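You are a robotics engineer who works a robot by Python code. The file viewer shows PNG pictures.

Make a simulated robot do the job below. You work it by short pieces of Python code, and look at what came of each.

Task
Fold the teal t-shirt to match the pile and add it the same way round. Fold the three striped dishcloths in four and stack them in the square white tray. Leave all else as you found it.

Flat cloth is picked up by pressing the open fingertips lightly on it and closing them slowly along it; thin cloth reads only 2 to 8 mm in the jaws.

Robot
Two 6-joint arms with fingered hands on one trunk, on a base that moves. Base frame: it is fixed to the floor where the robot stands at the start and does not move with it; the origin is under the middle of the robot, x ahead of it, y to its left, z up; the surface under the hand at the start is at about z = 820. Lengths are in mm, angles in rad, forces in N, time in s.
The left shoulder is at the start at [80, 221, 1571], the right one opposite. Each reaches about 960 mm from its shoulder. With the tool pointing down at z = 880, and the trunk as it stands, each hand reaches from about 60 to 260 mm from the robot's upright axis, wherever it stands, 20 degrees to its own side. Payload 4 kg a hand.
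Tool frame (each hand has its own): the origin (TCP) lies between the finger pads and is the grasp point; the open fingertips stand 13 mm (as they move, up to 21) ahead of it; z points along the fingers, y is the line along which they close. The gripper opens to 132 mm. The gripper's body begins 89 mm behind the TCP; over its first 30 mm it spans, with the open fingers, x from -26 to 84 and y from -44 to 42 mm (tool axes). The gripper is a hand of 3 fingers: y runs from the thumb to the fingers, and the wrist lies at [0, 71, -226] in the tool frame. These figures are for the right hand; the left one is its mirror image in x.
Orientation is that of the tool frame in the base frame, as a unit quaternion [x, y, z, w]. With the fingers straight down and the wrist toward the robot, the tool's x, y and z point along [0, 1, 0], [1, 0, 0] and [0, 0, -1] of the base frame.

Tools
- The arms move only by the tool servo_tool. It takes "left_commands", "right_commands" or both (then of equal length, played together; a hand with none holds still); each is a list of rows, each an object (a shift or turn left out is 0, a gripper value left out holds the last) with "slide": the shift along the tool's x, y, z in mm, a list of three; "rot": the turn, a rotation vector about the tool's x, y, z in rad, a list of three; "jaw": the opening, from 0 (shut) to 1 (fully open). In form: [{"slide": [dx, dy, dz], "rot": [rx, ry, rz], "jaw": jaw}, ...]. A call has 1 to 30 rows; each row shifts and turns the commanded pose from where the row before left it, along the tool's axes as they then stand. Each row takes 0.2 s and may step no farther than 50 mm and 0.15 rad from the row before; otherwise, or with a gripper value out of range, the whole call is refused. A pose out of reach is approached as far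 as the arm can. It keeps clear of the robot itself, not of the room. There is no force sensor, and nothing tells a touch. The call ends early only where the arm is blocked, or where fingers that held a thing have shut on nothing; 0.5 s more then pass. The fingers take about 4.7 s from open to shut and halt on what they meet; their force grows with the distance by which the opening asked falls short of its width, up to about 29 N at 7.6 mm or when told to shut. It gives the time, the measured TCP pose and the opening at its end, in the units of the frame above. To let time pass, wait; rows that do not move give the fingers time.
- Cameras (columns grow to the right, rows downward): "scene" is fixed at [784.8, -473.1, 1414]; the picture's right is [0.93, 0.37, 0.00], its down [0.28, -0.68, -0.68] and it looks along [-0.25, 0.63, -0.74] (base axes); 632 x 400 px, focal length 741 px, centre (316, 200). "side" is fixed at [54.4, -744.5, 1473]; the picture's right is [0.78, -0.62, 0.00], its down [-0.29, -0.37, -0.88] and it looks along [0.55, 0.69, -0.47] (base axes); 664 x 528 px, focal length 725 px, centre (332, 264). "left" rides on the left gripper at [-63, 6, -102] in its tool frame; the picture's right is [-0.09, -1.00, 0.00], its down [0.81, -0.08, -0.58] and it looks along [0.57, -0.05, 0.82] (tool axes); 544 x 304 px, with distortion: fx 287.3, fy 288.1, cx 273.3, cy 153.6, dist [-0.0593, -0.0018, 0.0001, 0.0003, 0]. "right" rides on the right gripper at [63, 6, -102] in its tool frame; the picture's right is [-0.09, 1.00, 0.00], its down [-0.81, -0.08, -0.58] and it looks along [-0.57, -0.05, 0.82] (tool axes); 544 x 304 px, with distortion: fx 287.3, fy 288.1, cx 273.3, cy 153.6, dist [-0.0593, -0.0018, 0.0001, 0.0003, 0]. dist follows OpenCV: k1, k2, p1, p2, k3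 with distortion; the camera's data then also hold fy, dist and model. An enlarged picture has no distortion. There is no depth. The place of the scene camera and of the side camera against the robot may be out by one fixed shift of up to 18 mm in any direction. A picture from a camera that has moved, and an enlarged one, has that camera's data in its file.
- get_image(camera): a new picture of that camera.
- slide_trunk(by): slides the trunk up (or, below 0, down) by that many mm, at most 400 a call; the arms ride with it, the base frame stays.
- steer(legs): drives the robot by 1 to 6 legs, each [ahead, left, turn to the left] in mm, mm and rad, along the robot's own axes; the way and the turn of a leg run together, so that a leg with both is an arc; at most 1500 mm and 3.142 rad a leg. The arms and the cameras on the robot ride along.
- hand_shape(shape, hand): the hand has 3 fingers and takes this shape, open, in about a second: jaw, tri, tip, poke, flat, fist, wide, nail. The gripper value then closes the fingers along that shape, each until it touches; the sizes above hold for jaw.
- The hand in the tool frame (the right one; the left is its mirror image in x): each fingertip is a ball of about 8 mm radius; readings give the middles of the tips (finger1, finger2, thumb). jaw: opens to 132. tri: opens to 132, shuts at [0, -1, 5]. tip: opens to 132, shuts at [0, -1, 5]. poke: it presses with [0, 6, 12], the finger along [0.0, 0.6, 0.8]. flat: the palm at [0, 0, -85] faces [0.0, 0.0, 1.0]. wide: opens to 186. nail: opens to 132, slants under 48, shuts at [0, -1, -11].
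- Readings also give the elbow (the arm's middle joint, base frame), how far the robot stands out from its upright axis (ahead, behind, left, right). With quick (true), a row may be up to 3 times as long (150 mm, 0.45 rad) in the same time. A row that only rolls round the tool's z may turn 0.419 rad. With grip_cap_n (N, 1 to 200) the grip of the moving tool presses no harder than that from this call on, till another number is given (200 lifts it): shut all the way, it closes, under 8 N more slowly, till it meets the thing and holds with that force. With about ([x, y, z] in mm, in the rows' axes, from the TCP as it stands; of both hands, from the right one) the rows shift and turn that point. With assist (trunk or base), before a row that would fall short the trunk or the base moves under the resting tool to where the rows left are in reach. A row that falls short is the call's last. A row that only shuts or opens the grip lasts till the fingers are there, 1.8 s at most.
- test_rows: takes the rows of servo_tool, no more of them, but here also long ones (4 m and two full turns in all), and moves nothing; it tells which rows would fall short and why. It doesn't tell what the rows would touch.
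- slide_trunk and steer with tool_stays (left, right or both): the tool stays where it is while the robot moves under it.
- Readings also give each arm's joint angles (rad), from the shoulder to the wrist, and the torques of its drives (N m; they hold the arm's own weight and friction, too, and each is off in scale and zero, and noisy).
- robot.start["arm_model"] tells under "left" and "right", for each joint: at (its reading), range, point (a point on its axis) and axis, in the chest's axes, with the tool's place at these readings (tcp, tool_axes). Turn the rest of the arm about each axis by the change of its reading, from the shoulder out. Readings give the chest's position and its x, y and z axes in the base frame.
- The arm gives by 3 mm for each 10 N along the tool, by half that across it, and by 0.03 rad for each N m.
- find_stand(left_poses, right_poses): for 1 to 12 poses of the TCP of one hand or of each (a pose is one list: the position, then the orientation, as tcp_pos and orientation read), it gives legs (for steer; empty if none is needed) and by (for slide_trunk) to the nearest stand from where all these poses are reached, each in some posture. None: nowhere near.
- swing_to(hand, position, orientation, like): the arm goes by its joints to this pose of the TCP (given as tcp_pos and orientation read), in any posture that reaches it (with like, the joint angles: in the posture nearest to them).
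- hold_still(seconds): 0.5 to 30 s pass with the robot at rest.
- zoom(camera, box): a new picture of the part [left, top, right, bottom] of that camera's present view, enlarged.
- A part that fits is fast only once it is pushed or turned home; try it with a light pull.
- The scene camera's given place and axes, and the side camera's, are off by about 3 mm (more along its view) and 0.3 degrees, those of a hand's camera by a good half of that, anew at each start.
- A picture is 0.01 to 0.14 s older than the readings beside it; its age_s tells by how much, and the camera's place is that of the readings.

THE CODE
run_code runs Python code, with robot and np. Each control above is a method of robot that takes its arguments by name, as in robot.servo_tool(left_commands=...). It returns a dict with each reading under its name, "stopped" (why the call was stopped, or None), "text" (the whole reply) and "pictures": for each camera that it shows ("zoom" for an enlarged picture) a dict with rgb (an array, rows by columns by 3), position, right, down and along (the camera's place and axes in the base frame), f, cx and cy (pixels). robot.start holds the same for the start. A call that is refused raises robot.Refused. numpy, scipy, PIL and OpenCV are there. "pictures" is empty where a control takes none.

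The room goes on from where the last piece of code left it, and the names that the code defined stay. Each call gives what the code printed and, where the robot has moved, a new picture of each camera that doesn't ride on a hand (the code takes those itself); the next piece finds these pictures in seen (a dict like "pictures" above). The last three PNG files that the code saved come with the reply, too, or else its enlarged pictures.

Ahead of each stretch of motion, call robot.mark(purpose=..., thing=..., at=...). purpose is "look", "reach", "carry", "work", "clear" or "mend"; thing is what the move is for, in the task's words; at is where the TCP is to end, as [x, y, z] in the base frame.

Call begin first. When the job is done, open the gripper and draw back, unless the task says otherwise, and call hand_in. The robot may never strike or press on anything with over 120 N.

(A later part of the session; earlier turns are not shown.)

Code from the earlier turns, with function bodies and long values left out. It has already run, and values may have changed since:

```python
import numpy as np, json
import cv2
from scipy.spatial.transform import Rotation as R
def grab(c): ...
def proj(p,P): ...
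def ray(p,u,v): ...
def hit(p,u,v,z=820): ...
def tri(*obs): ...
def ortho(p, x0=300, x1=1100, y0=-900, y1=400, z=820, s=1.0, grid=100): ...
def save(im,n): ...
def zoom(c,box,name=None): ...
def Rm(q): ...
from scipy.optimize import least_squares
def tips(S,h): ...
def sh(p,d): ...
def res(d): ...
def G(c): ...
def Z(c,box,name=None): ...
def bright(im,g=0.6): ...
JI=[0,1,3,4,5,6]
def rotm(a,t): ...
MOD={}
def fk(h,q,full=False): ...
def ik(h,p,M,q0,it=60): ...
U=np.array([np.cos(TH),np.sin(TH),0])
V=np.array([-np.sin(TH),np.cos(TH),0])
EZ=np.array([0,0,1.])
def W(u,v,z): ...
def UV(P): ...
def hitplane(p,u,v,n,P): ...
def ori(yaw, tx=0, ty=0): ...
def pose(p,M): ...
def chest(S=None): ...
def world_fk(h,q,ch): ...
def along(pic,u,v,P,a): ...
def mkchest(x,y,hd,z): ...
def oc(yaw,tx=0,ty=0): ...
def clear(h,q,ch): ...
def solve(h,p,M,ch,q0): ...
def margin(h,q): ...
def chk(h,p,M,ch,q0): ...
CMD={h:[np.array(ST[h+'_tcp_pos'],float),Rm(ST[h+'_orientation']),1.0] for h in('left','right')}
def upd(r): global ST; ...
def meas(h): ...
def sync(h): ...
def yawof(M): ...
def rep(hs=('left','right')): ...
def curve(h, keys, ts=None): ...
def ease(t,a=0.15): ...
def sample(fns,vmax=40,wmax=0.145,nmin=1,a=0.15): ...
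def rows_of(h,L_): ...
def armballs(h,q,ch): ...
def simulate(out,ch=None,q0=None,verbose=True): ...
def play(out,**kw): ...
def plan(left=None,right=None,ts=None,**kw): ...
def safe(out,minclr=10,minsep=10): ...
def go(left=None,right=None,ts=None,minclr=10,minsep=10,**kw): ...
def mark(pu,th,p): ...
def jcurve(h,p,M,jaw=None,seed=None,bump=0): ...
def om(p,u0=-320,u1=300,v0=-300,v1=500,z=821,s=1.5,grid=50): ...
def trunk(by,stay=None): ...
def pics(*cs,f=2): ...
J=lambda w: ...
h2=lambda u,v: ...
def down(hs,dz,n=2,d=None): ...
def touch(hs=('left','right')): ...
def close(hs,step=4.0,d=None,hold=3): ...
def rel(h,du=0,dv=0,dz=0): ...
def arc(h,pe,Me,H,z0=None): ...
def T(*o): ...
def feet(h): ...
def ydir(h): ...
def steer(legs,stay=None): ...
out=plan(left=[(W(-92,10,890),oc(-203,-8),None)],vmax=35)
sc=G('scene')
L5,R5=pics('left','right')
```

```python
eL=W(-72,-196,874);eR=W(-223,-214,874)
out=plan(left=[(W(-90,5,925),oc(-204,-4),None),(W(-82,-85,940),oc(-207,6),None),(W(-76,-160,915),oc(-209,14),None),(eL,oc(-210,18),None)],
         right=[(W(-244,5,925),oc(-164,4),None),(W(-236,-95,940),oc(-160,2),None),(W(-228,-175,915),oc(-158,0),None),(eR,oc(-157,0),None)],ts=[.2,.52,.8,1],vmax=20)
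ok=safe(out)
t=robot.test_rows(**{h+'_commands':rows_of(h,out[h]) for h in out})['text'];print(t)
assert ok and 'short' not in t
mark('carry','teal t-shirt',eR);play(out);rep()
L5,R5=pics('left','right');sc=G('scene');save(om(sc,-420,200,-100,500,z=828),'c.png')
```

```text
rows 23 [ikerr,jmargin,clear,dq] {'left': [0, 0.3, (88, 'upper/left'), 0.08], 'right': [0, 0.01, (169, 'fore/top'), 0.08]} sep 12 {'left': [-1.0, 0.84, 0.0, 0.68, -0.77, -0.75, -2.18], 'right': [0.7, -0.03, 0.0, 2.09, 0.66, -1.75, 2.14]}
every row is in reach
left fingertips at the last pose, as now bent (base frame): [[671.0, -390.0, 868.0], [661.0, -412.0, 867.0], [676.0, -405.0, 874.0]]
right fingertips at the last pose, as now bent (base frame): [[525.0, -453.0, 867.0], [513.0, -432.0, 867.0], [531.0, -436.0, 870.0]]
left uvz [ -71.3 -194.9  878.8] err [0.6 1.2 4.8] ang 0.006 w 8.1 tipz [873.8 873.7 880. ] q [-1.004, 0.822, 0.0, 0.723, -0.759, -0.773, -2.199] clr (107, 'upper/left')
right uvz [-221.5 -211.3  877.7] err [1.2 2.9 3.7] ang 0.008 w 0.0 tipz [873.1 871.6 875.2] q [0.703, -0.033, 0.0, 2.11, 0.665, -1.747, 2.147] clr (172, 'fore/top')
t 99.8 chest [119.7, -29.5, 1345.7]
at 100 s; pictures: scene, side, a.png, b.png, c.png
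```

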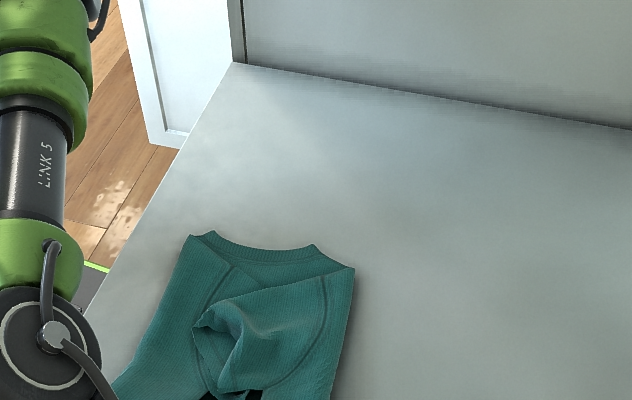

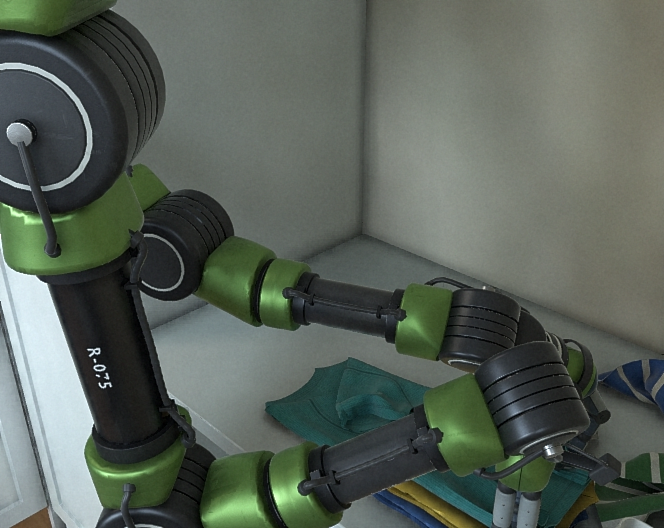

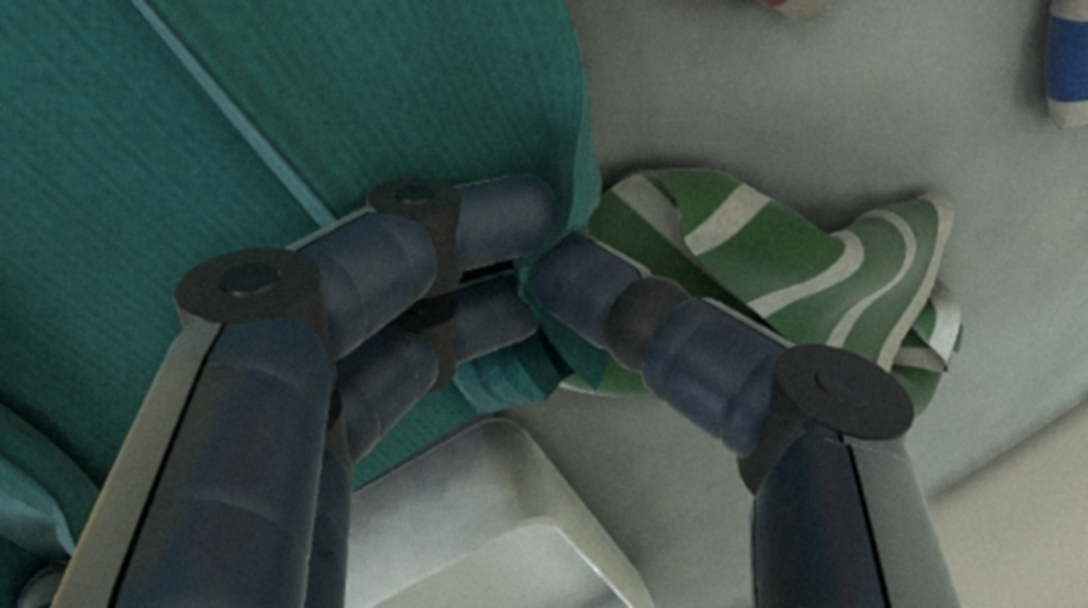

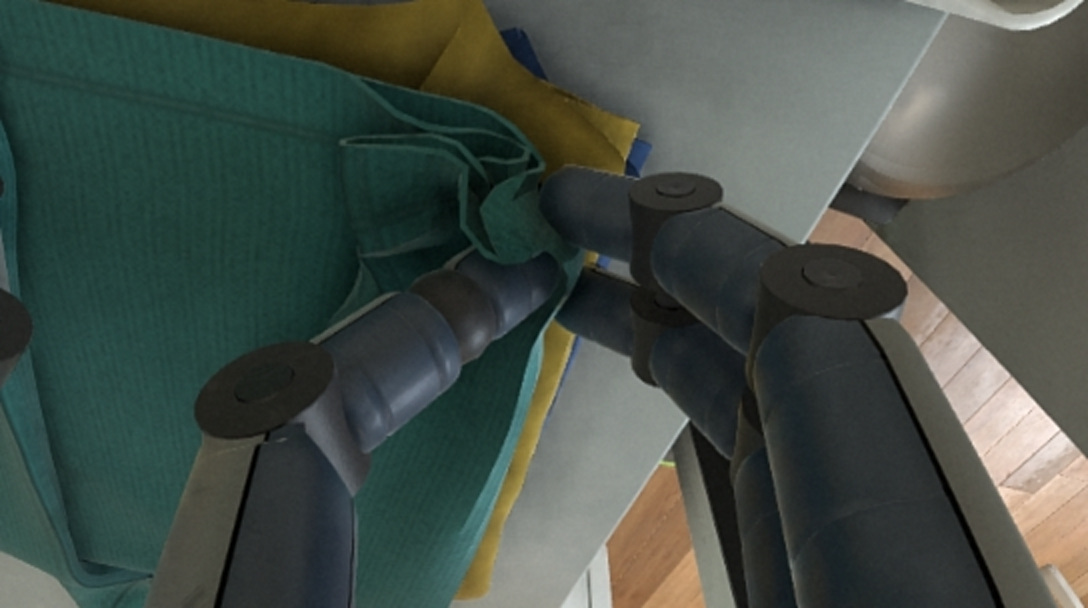

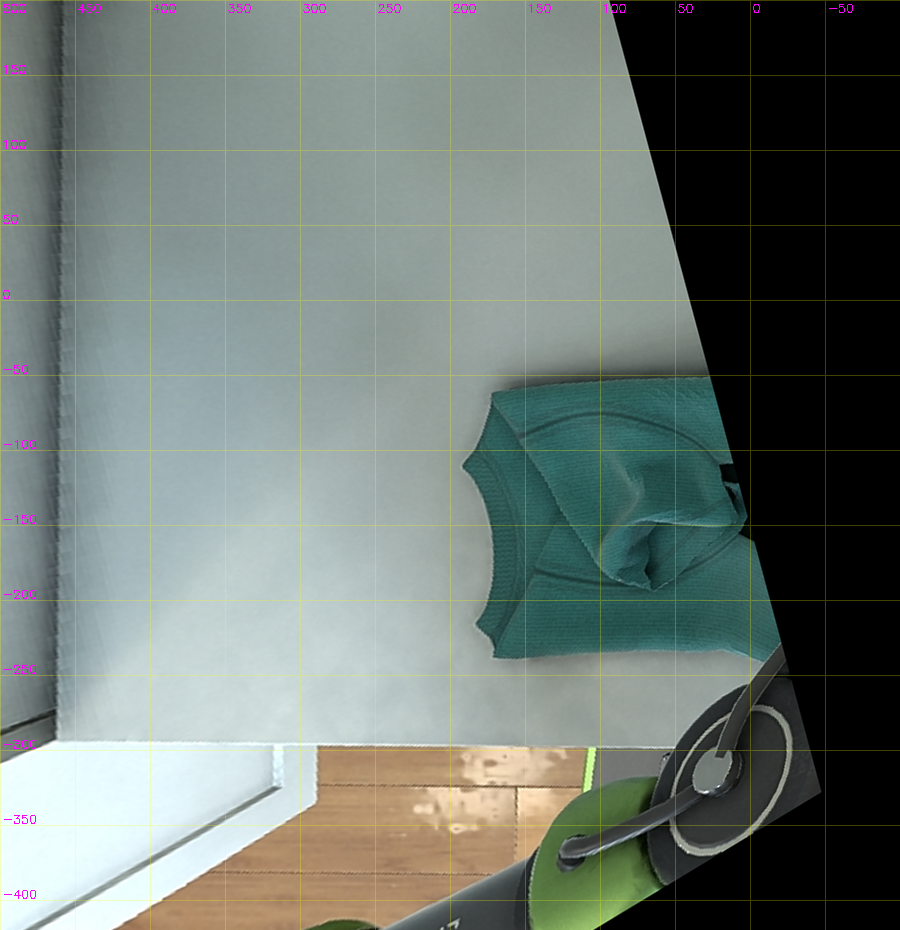

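```python
touch()
YC=[(-250,-41),(-72.6,-25),(-52.8,-216.7),(-236,-232.5)]
def poly(im,pts,u1,v1,s,col=(255,0,0)):
    P=np.array([[(v1-v)*s,(u1-u)*s] for u,v in pts]).round().astype(np.int32);cv2.polylines(im,[P],True,col,1);return im
ims=[poly(om(p,-300,0,-300,30,z=857,s=1.6),YC,0,30,1.6) for p in (L5,R5,G('side'))]
save(np.hstack(ims),'a.png')
```

```text
left cmdz 874.0 z 878.8 err [0.6 1.2 4.8] tips [[-11.4, 7.1, 2.9], [12.8, 7.6, 2.9], [0.4, -5.4, 0.5]] w 8.1 tq [-2.6, 17.58, -0.58, 4.69, 0.27, 0.76, 0.4]
right cmdz 874.0 z 877.7 err [1.2 2.9 3.7] tips [[12.2, 7.3, 4.6], [-12.0, 7.2, 6.0], [0.1, -6.0, 2.5]] w 0.0 tq [2.46, 6.98, -1.04, 1.11, -0.51, 0.35, -0.57]
at 100 s; pictures: a.png
```

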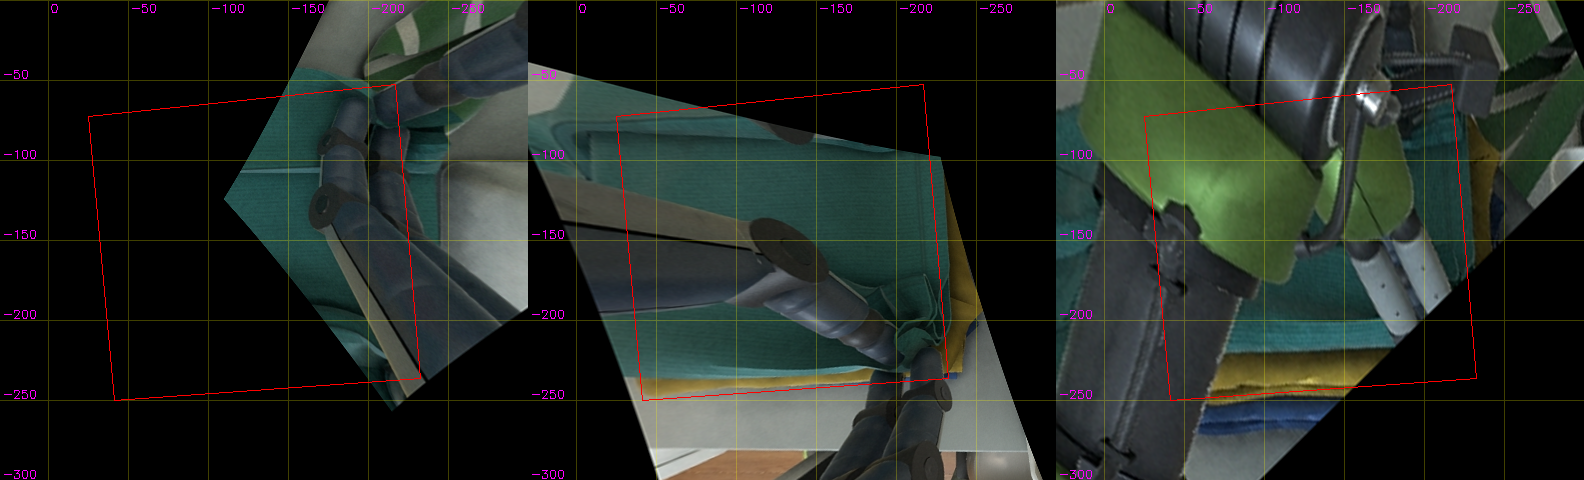

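```python
mark('carry','teal t-shirt',rel('right',-12,-6,6))
go(left=[(rel('left',-7,-3,22),None,None),(rel('left',-12,-6,8),None,None)],right=[(rel('right',-7,-3,22),None,None),(rel('right',-12,-6,7),None,None)],vmax=10)
mark('clear','teal t-shirt',rel('right',0,0,50))
go(left=[(rel('left',6,-3,7),oc(-208,14),J(32))],right=[(rel('right',-6,-2,4),None,J(32))],nmin=7)
go(left=[(rel('left',0,12,45),oc(-205,14),None)],right=[(rel('right',-5,5,45),oc(-155,4),None)],vmax=18);rep()
L5,R5=pics('left','right')
ims=[poly(om(p,-300,0,-300,30,z=860,s=1.6),YC,0,30,1.6) for p in (L5,R5,G('side'))]
save(np.hstack(ims),'c.png')
```

```text
rows 6 [ikerr,jmargin,clear,dq] {'left': [0, 0.65, (107, 'upper/left'), 0.04], 'right': [0, 0.2, (171, 'fore/top'), 0.03]} sep 12 {'left': [-1.02, 0.84, 0.0, 0.69, -0.77, -0.78, -2.18], 'right': [0.74, -0.02, 0.0, 2.11, 0.68, -1.78, 2.13]}
rows 7 [ikerr,jmargin,clear,dq] {'left': [0, 0.54, (106, 'upper/left'), 0.04], 'right': [0, 0.2, (174, 'fore/top'), 0.01]} sep 13 {'left': [-1.01, 0.93, 0.0, 0.58, -0.72, -0.81, -2.18], 'right': [0.76, -0.03, 0.0, 2.13, 0.68, -1.8, 2.13]}
rows 4 [ikerr,jmargin,clear,dq] {'left': [0, 0.61, (106, 'upper/left'), 0.08], 'right': [0, 0.1, (179, 'fore/top'), 0.04]} sep 22 {'left': [-1.01, 0.87, 0.0, 0.82, -0.66, -0.99, -2.28], 'right': [0.8, 0.0, 0.0, 2.23, 0.8, -1.91, 2.18]}
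left uvz [ -76.7 -192.2  932. ] err [ 1.2  1.  -2. ] ang 0.007 w 32.6 tipz [921.6 921.1 934.5] q [-1.007, 0.857, 0.0, 0.845, -0.654, -1.0, -2.297] clr (106, 'upper/left')
right uvz [-244.8 -217.   928.9] err [ 1.2  0.2 -1.1] ang 0.002 w 32.4 tipz [922.2 921.8 927.1] q [0.81, -0.003, 0.0, 2.236, 0.805, -1.908, 2.182] clr (183, 'elbow/top')
t 105.4 chest [122.1, -32.7, 1345.5]
at 105 s; pictures: scene, side, a.png, b.png, c.png
```

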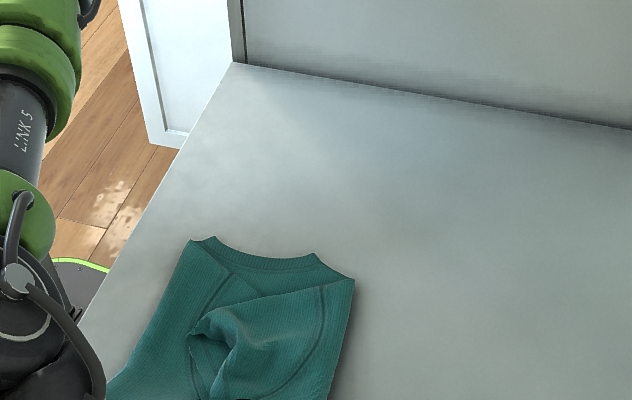

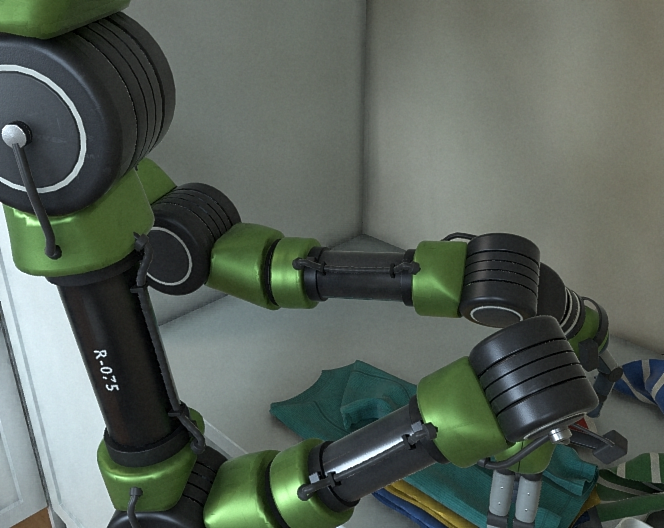

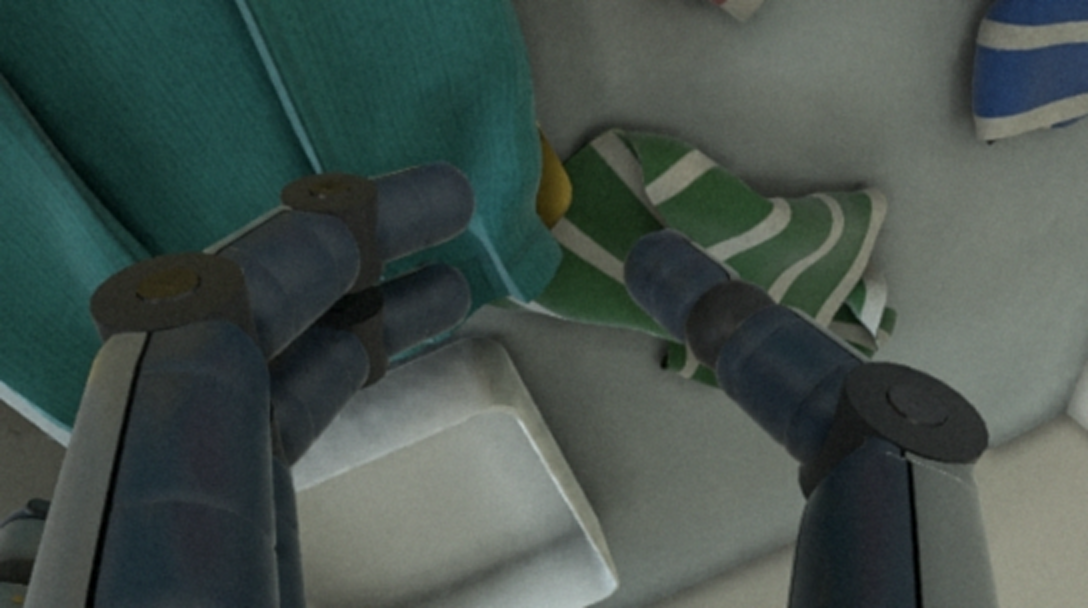

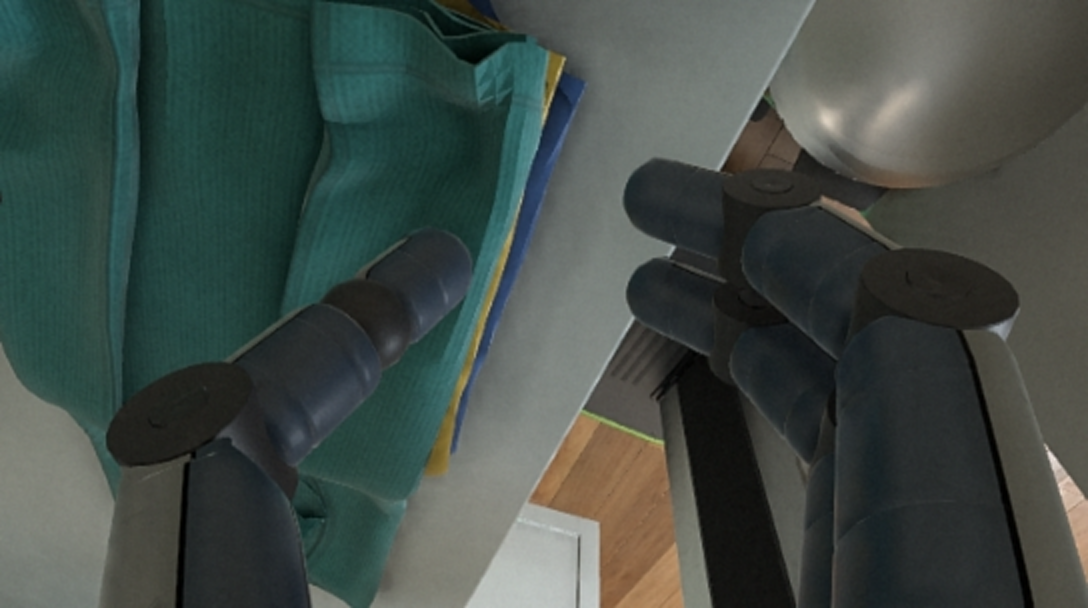

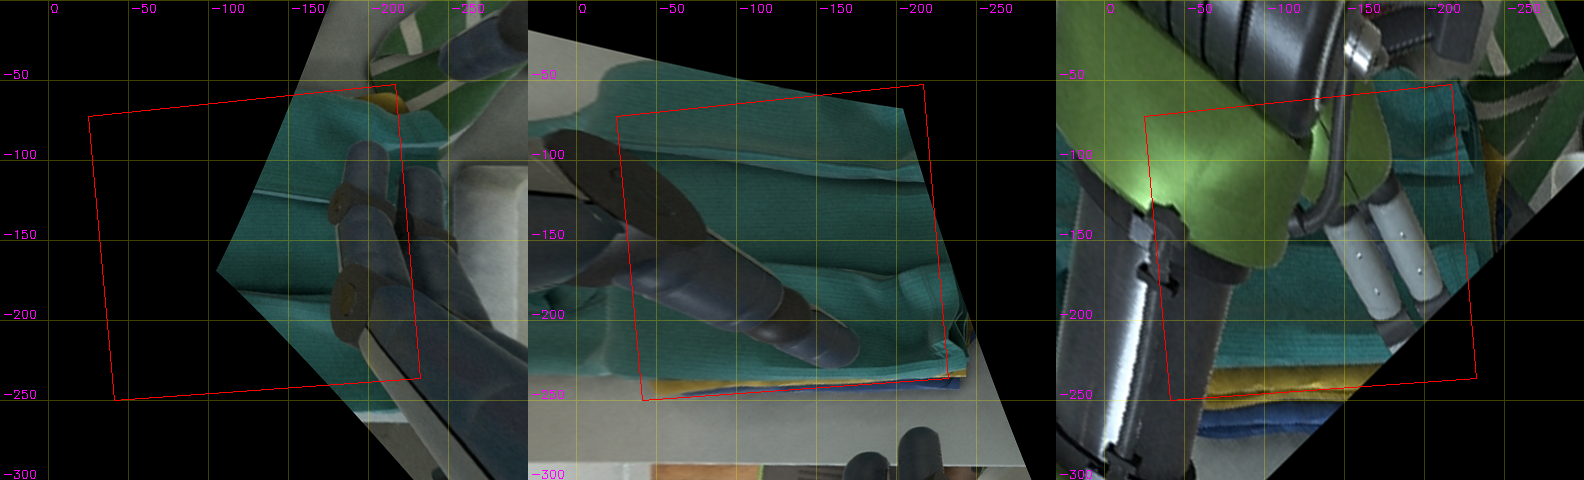

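```python
sc=G('scene');save(om(sc,-300,0,-40,260,z=828,s=3),'a.png')
def ik_soft(h,p,M,ch,q0,mg=0.08):
    c,C=ch;pl=C.T@(p-c);Ml=C.T@M;rg=MOD[h]['rg']
    def f(x):
        q=np.zeros(7);q[JI]=x;pp,MM=fk(h,q)
        return np.concatenate([(pp-pl),30*R.from_matrix(MM@Ml.T).as_rotvec()])
    lo=rg[JI,0]+mg;hi=rg[JI,1]-mg;lo[2]=0.3
    s=least_squares(f,np.clip(np.array(q0,float)[JI],lo+1e-6,hi-1e-6),bounds=(lo,hi))
    q=np.zeros(7);q[JI]=s.x;pp,MM=fk(h,q)
    return q,C@MM,np.linalg.norm(pp-pl),np.degrees(np.linalg.norm(R.from_matrix(MM@Ml.T).as_rotvec()))
ch=chest()
print('right')
for (u,v,z,yw,tx) in [(-222,150,836,-60,0),(-222,150,836,-75,0),(-226,100,920,-85,0),(-230,20,970,-100,0),(-230,-80,970,-120,0),(-226,-170,925,-130,5),(-222,-210,897,-135,10),(-222,-210,897,-150,15)]:
    q,M,e,a=ik_soft('right',W(u,v,z),oc(yw,tx),ch,[0,-0.3,0,2.2,.6,-1.7,1.8]);print((u,v,z,yw,tx),q.round(2),round(e,1),round(a),round(yawof(M)))
print('left')
for (u,v,z,yw,tx) in [(-76,150,836,60,0),(-76,150,836,80,0),(-78,20,970,90,0),(-78,-80,970,100,5),(-76,-196,897,105,10),(-76,-196,897,105,15),(-76,-196,897,95,18)]:
    q,M,e,a=ik_soft('left',W(u,v,z),oc(yw,tx),ch,[-0.7,0.4,0,1.2,.6,-1.3,1.8]);print((u,v,z,yw,tx),q.round(2),round(e,1),round(a),round(yawof(M)),clear('left',q,ch))
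```

```text
right
(-222, 150, 836, -60, 0) [-0.35 -0.14  0.    2.09  0.72 -1.93  1.59] 0.3 8 -65
(-222, 150, 836, -75, 0) [-0.34 -0.11  0.    2.06  0.74 -1.89  1.79] 0.0 0 -75
(-226, 100, 920, -85, 0) [-0.17 -0.17  0.    2.38  0.77 -1.93  1.96] 0.4 8 -90
(-230, 20, 970, -100, 0) [ 0.27 -0.18  0.    2.49  1.03 -1.93  2.11] 2.2 19 -112
(-230, -80, 970, -120, 0) [ 0.52 -0.15  0.    2.49  0.92 -1.93  2.1 ] 1.5 16 -129
(-226, -170, 925, -130, 5) [ 0.71 -0.06  0.    2.26  0.89 -1.93  1.95] 0.4 9 -136
(-222, -210, 897, -135, 10) [ 0.81  0.01  0.    2.07  0.96 -1.93  1.89] 0.2 4 -138
(-222, -210, 897, -150, 15) [ 0.86 -0.04  0.    2.1   0.99 -1.79  2.02] 0.0 0 -150
left
(-76, 150, 836, 60, 0) [-0.39  0.32  0.    1.54  0.72 -1.8   1.75] 0.0 0 60 (23, 'elbow/left')
(-76, 150, 836, 80, 0) [-0.4   0.25  0.    1.63  0.65 -1.6   2.03] 0.0 0 80 (23, 'elbow/left')
(-78, 20, 970, 90, 0) [-0.62  0.54  0.    1.61  0.5  -1.62  2.47] 0.0 0 90 (74, 'upper/left')
(-78, -80, 970, 100, 5) [-0.74  0.65  0.    1.38  0.38 -1.34  2.66] 0.0 0 100 (87, 'upper/left')
(-76, -196, 897, 105, 10) [-0.86  0.87  0.    0.74  0.36 -0.8   2.67] 0.0 0 105 (96, 'upper/left')
(-76, -196, 897, 105, 15) [-0.85  0.79  0.    0.86  0.41 -0.76  2.63] 0.0 0 105 (95, 'upper/left')
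(-76, -196, 897, 95, 18) [-0.81  0.79  0.    0.83  0.67 -0.81  2.32] 0.0 0 95 (92, 'upper/left')
at 105 s; pictures: a.png
```

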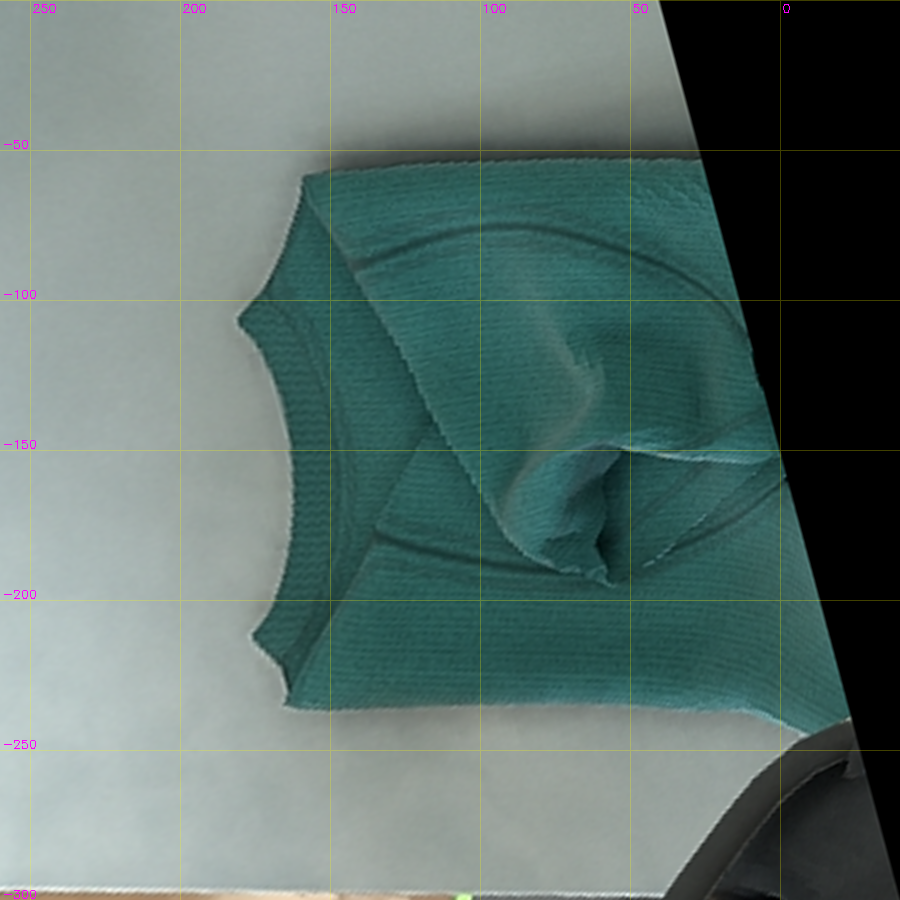

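```python
gL=W(-76,151,0);gR=W(-219,152,0)
def lag(fn,t0,t1=1): 
    def g(t):
        s=min(max((t-t0)/(t1-t0),0),1);return fn(s*s*(3-2*s))
    return g
for bump in (0,30):
    out=sample({'left':jcurve('left',gL+EZ*880,oc(80,6),J(26),[-0.4,.25,0,1.63,.65,-1.6,2.03],bump=bump),'right':lag(jcurve('right',gR+EZ*880,oc(-78,-7),J(26),[-0.34,-.11,0,2.06,.74,-1.89,1.79],bump=20),0.25)},a=0.08)
    for h in out: print([UV(p).round().tolist() for p,M,j in out[h][::3]])
    print(safe(out))
```

```text
[[-78.0, -193.0, 933.0], [-81.0, -196.0, 926.0], [-77.0, -201.0, 925.0], [-63.0, -201.0, 933.0], [-41.0, -193.0, 945.0], [-12.0, -175.0, 955.0], [18.0, -145.0, 961.0], [43.0, -106.0, 959.0], [61.0, -61.0, 949.0], [66.0, -13.0, 933.0], [58.0, 32.0, 914.0], [36.0, 74.0, 896.0], [2.0, 108.0, 882.0], [-41.0, 135.0, 877.0], [-74.0, 150.0, 880.0]]
[[-246.0, -217.0, 930.0], [-246.0, -217.0, 930.0], [-246.0, -217.0, 930.0], [-246.0, -217.0, 930.0], [-245.0, -216.0, 930.0], [-234.0, -200.0, 931.0], [-216.0, -170.0, 932.0], [-197.0, -126.0, 932.0], [-183.0, -73.0, 928.0], [-177.0, -15.0, 922.0], [-181.0, 40.0, 912.0], [-192.0, 89.0, 900.0], [-206.0, 125.0, 890.0], [-216.0, 147.0, 882.0], [-219.0, 152.0, 880.0]]
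rows 44 [ikerr,jmargin,clear,dq] {'left': [0, 0.34, (17, 'elbow/left'), 0.11], 'right': [0, 0.01, (157, 'fore/top'), 0.06]} sep 21 {'left': [-0.35, 0.26, 0.0, 1.73, 0.77, -1.66, 2.07], 'right': [-0.42, -0.06, 0.0, 2.17, 0.63, -1.97, 1.96]}
True
[[-78.0, -193.0, 934.0], [-81.0, -196.0, 932.0], [-77.0, -201.0, 938.0], [-63.0, -201.0, 952.0], [-41.0, -193.0, 969.0], [-12.0, -175.0, 983.0], [18.0, -145.0, 990.0], [43.0, -106.0, 989.0], [61.0, -61.0, 979.0], [66.0, -13.0, 960.0], [58.0, 32.0, 938.0], [36.0, 74.0, 915.0], [2.0, 108.0, 896.0], [-41.0, 135.0, 883.0], [-74.0, 150.0, 880.0]]
[[-246.0, -217.0, 930.0], [-246.0, -217.0, 930.0], [-246.0, -217.0, 930.0], [-246.0, -217.0, 930.0], [-245.0, -216.0, 930.0], [-234.0, -200.0, 931.0], [-216.0, -170.0, 932.0], [-197.0, -126.0, 932.0], [-183.0, -73.0, 928.0], [-177.0, -15.0, 922.0], [-181.0, 40.0, 912.0], [-192.0, 89.0, 900.0], [-206.0, 125.0, 890.0], [-216.0, 147.0, 882.0], [-219.0, 152.0, 880.0]]
rows 44 [ikerr,jmargin,clear,dq] {'left': [0, 0.34, (17, 'elbow/left'), 0.11], 'right': [0, 0.01, (157, 'fore/top'), 0.06]} sep 24 {'left': [-0.35, 0.26, 0.0, 1.73, 0.77, -1.66, 2.07], 'right': [-0.42, -0.06, 0.0, 2.17, 0.63, -1.97, 1.96]}
True
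at 105 s; pictures: none, as the robot has not moved
```

```python
out=sample({'left':jcurve('left',gL+EZ*862,oc(80,6),J(26),[-0.4,.25,0,1.63,.65,-1.6,2.03],bump=25),'right':lag(jcurve('right',gR+EZ*862,oc(-78,-7),J(26),[-0.34,-.11,0,2.06,.74,-1.89,1.79],bump=30),0.25)},a=0.08)
assert safe(out)
mark('reach','teal t-shirt',gR+EZ*862);play(out);rep()
L5,R5=pics('left','right');sc=G('scene');save(om(sc,-300,0,-40,260,z=828,s=3),'c.png');print(feet('left'),feet('right'))
```

```text
rows 43 [ikerr,jmargin,clear,dq] {'left': [0, 0.38, (18, 'elbow/left'), 0.11], 'right': [0, 0.02, (155, 'fore/top'), 0.06]} sep 21 {'left': [-0.35, 0.24, 0.0, 1.7, 0.76, -1.63, 2.03], 'right': [-0.42, -0.08, 0.0, 2.13, 0.62, -1.92, 1.92]}
left uvz [-74.8 152.6 861. ] err [ 1.   1.8 -1. ] ang 0.001 w 26.7 tipz [854.5 853.7 859.4] q [-0.347, 0.236, 0.0, 1.707, 0.761, -1.63, 2.037] clr (17, 'elbow/left')
right uvz [-217.9  153.   861.9] err [ 1.   1.1 -0.1] ang 0.002 w 26.2 tipz [859.  859.7 855.6] q [-0.428, -0.086, 0.0, 2.143, 0.614, -1.923, 1.927] clr (157, 'fore/top')
t 115.0 chest [122.2, -30.2, 1345.5]
[[-59.4, 171.0, 854.5], [-82.8, 175.1, 853.7], [-77.5, 131.0, 859.4]] [[-201.7, 134.2, 859.0], [-225.3, 129.8, 859.7], [-222.0, 173.6, 855.6]]
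at 115 s; pictures: scene, side, a.png, b.png, c.png
```

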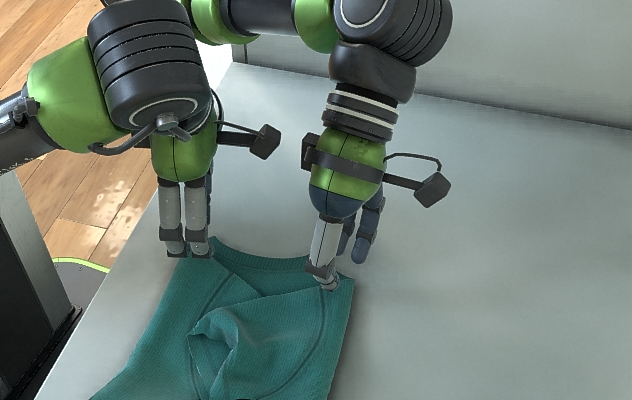

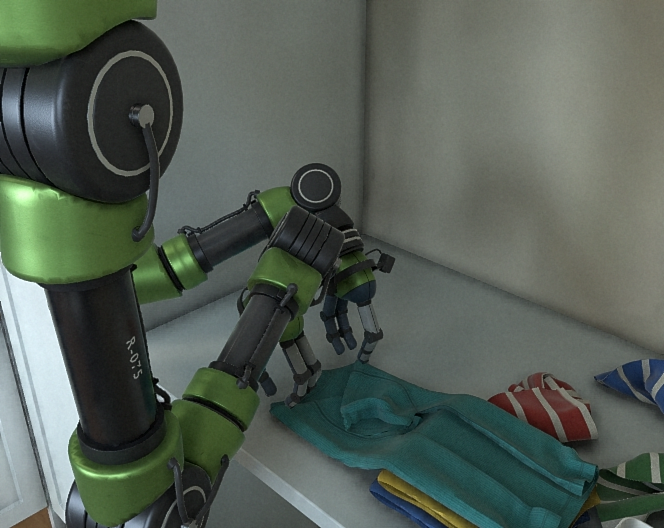

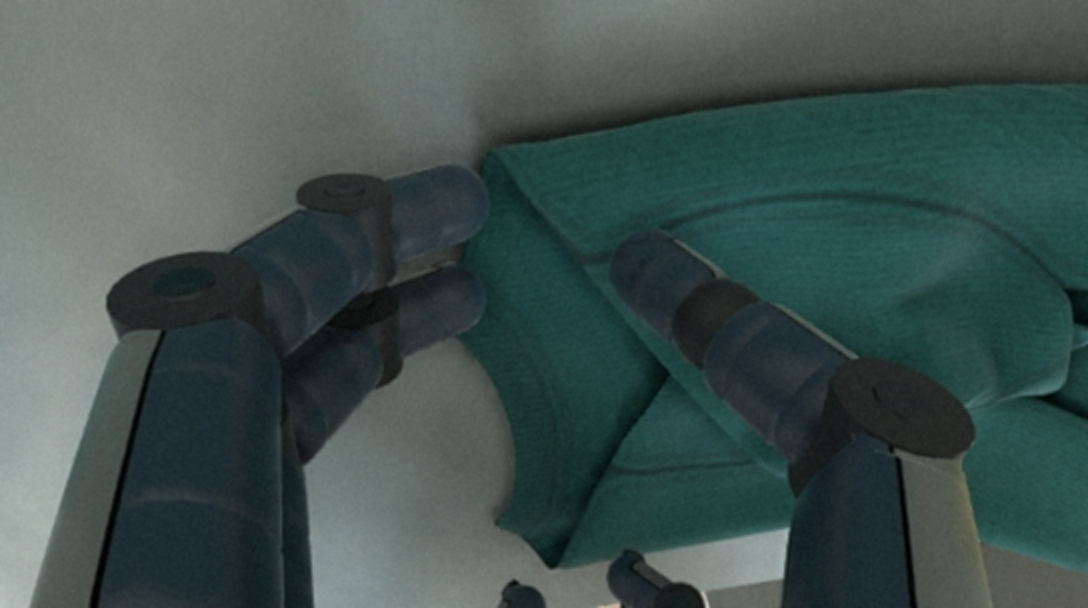

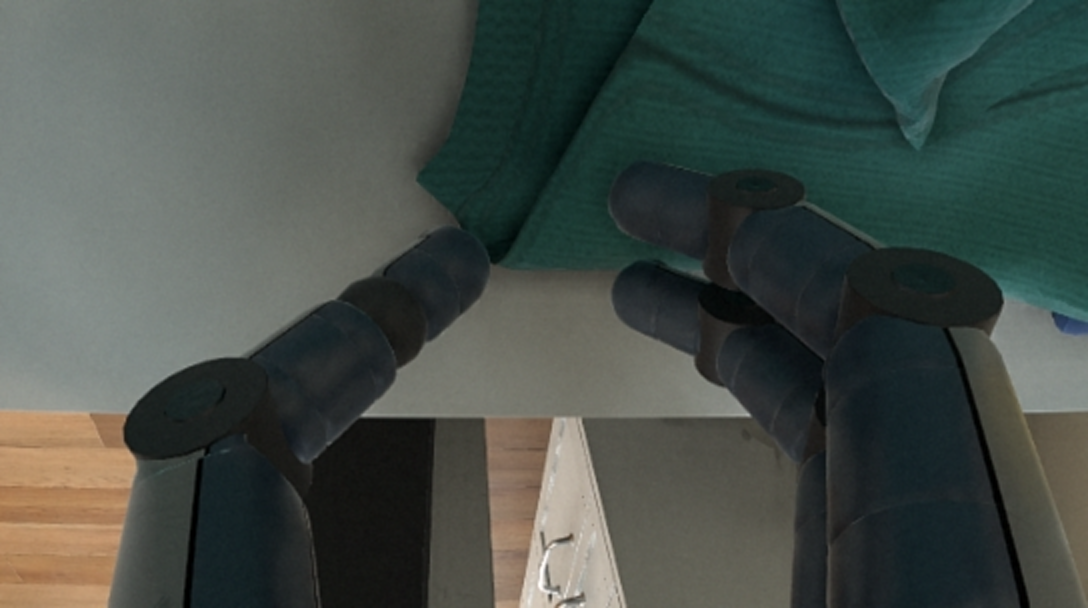

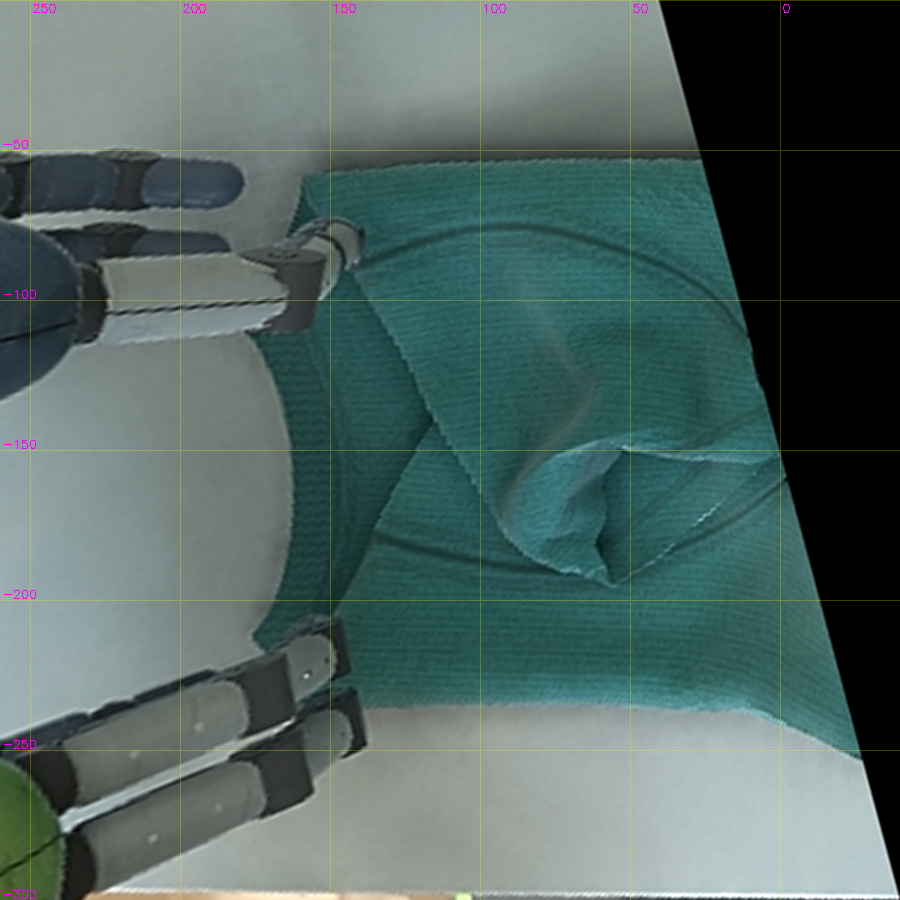

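```python
print('far',[UV(hit(L5,*h2(*u),827)).tolist() for u in [(490,152),(468,240),(600,130)]])
print('near',[UV(hit(R5,*h2(*u),827)).tolist() for u in [(500,266),(417,178),(455,215),(600,268)]])
mark('reach','teal t-shirt',gR+EZ*835)
down(['left','right'],{'left':27.3,'right':27.5},5,d={'left':-2*U-3*V,'right':-2*U+1*V});touch()
```

```text
far [[-59.7, 162.3, 827.0], [-82.7, 171.3, 827.0], [-57.4, 135.4, 827.0]]
near [[-236.3, 159.6, 827.0], [-212.3, 181.9, 827.0], [-221.7, 172.3, 827.0], [-235.7, 131.3, 827.0]]
left cmdz 834.7 z 836.4 err [1.4 1.9 1.7] tips [[-11.9, 21.3, 4.3], [12.3, 20.3, 4.8], [-1.0, -21.5, 3.9]] w 26.8 tq [-1.85, 10.78, -0.67, 5.16, 0.13, 0.14, 0.16]
right cmdz 834.5 z 836.7 err [1.2 1.9 2.2] tips [[11.9, 21.2, 5.5], [-12.1, 20.7, 4.8], [0.4, -20.0, 3.7]] w 26.6 tq [1.3, 5.25, -1.35, 2.69, 0.3, -0.31, -0.12]
at 117 s; pictures: scene, side
```

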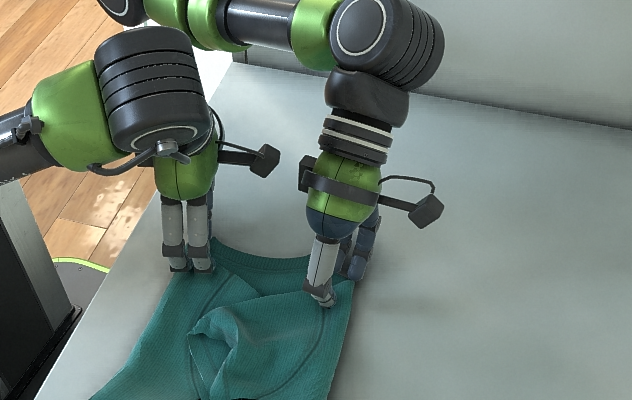

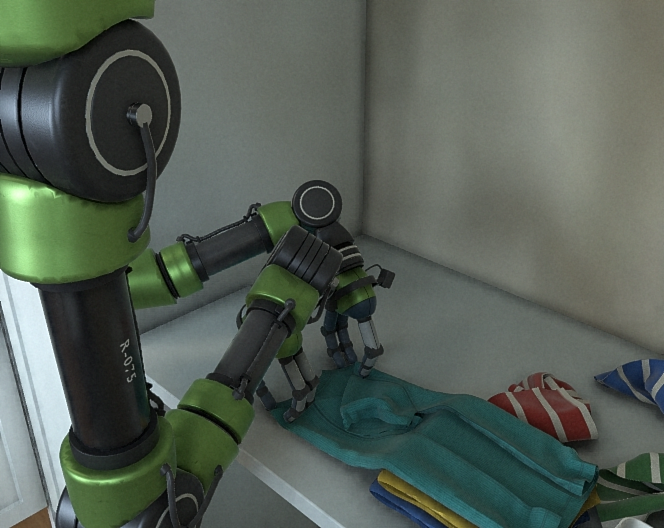

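```python
close(['left','right'],step=3.5,d={'left':-ydir('left')*7-EZ*2,'right':ydir('right')*7-EZ*2},hold=2);touch()
mark('work','teal t-shirt',rel('right',0,-12,45))
go(left=[(rel('left',0,-12,45),oc(84,4),None)],right=[(rel('right',-2,-12,45),oc(-84,-7),None)],vmax=12);rep()
L5,R5=pics('left','right');Z('scene',[130,190,400,360],'c.png');
```

```text
left cmdz 832.7 z 832.0 err [ 0.6  0.4 -0.7] tips [[-12.4, 2.6, 1.7], [11.5, 2.1, 1.9], [0.2, 1.3, -1.7]] w 3.1 tq [-1.47, 13.32, -0.97, 7.09, 0.41, 0.39, 0.06]
right cmdz 832.5 z 833.9 err [1.1 1.4 1.4] tips [[11.6, 3.3, 1.8], [-11.9, 7.3, 1.6], [-0.5, -2.7, -1.0]] w 7.1 tq [0.62, 5.74, -1.29, 3.1, 0.35, -0.23, -0.12]
rows 5 [ikerr,jmargin,clear,dq] {'left': [0, 0.41, (20, 'elbow/left'), 0.04], 'right': [0, 0.07, (150, 'fore/top'), 0.03]} sep 20 {'left': [-0.42, 0.27, 0.0, 1.71, 0.68, -1.59, 2.16], 'right': [-0.37, -0.09, 0.0, 2.2, 0.62, -1.94, 1.99]}
STOPPED: stopped in row 5 (left hand): the held thing left the tool; the commanded pose is now the measured one
clock: 121.5
left_tcp_pos: [625.8, -81.8, 876.7]
left_orientation: [-0.01, 0.999, -0.035, -0.001]
left_width: 0.0
left_shape: jaw
left_fingertips: [[-12.9, 2.9, 5.2], [10.9, 2.9, 4.9], [0.5, -1.5, 1.8]]
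left_joint angles: [-0.415, 0.264, 0.0, 1.724, 0.682, -1.595, 2.166]
left_joint torques: [-1.4, 13.76, -0.84, 7.45, 0.33, 0.43, 0.1]
left_elbow: [323.0, 137.0, 994.0]
right_tcp_pos: [484.5, -93.8, 877.0]
right_orientation: [0.992, 0.113, 0.005, 0.06]
right_width: 6.3
right_shape: jaw
right_fingertips: [[11.7, 2.2, 0.9], [-11.3, 6.7, 2.5], [-0.5, -2.7, -1.0]]
right_joint angles: [-0.374, -0.098,
left uvz [-78.  129.2 876.7] err [0. 0. 0.] ang 0.0 w 0.0 tipz [871.3 871.6 875. ] q [-0.415, 0.264, 0.0, 1.724, 0.682, -1.595, 2.166] clr (24, 'elbow/left')
right uvz [-219.7  134.5  877. ] err [0. 0. 0.] ang 0.0 w 6.3 tipz [876.3 875.4 877.7] q [-0.374, -0.098, 0.0, 2.203, 0.618, -1.937, 1.995] clr (164, 'fore/top')
t 121.5 chest [122.1, -30.3, 1345.5]
at 122 s; pictures: scene, side, a.png, b.png, c.png
```

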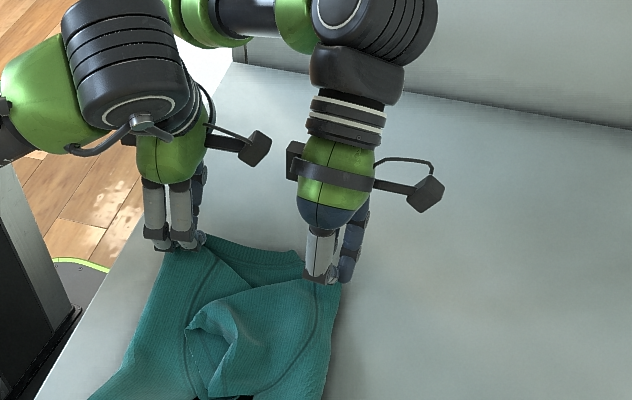

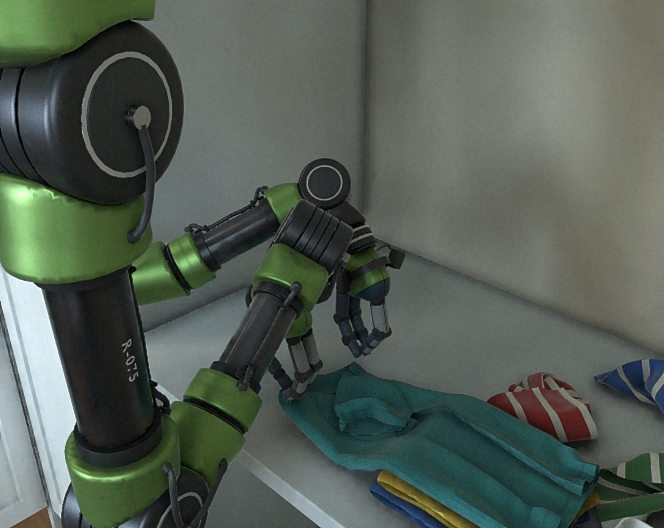

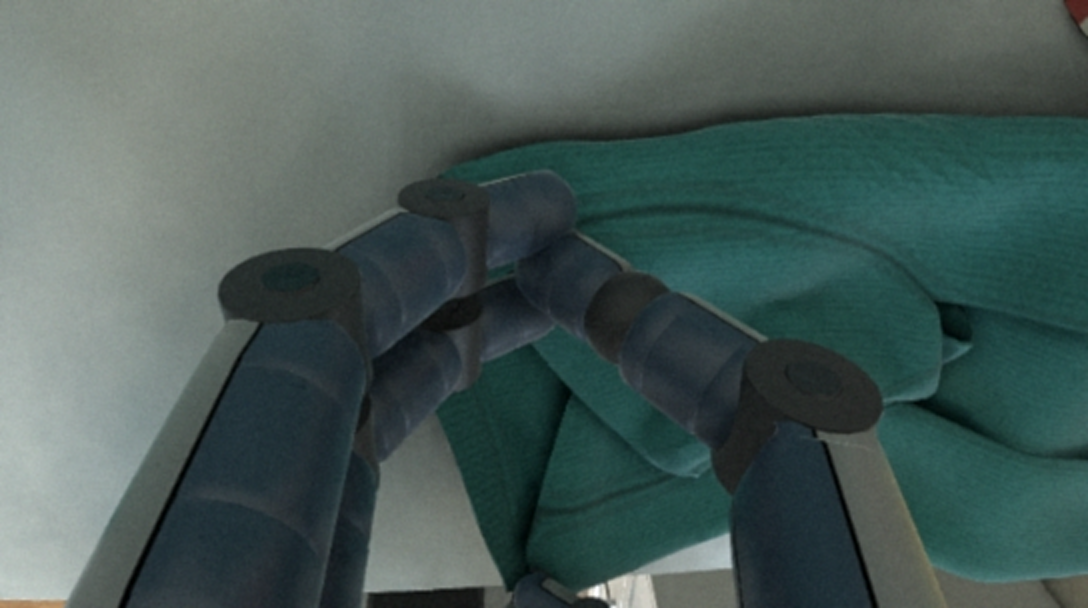

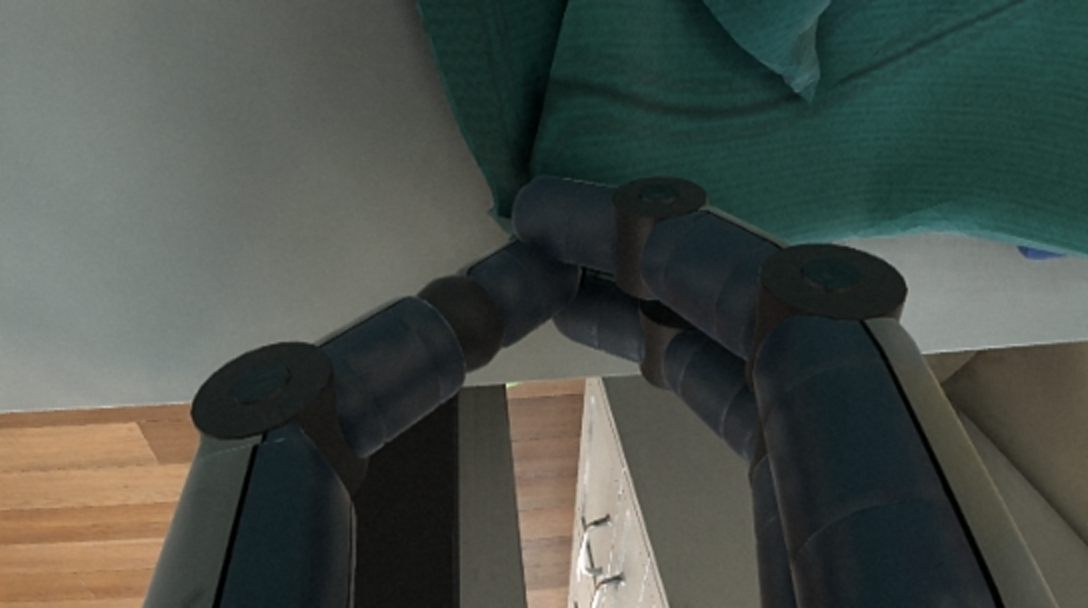

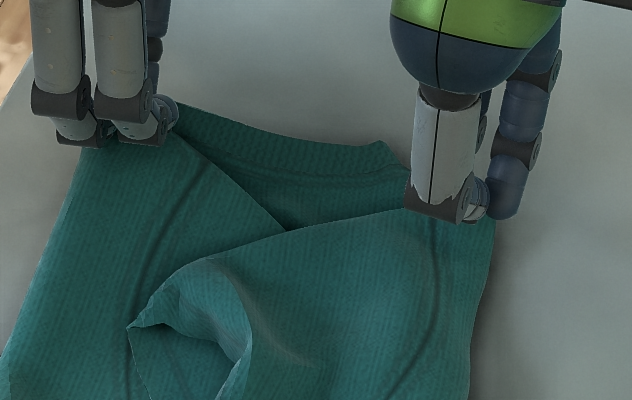

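```python
mark('mend','teal t-shirt',W(-84,148,860))
go(left=[(W(-84,146,862),oc(80,5),J(36))],nmin=7);rep(['left'])
L5,=pics('left');sc=G('scene');save(om(sc,-300,0,-40,260,z=828,s=3),'c.png');save(om(L5,-300,0,-40,260,z=828,s=3),'b.png');print(feet('left'))
```

```text
rows 7 [ikerr,jmargin,clear,dq] {'left': [0, 0.38, (20, 'elbow/left'), 0.02]} sep 15 {'left': [-0.38, 0.24, 0.0, 1.71, 0.74, -1.62, 2.06]}
left uvz [-83.6 145.6 862.3] err [ 0.5 -0.4  0.3] ang 0.005 w 36.1 tipz [854.2 854.3 861.2] q [-0.379, 0.227, 0.0, 1.728, 0.733, -1.623, 2.066] clr (21, 'elbow/left')
t 123.6 chest [122.1, -30.2, 1345.5]
[[-66.6, 168.5, 854.2], [-91.5, 172.6, 854.3], [-88.4, 118.7, 861.2]]
at 124 s; pictures: scene, side, a.png, c.png, b.png
```

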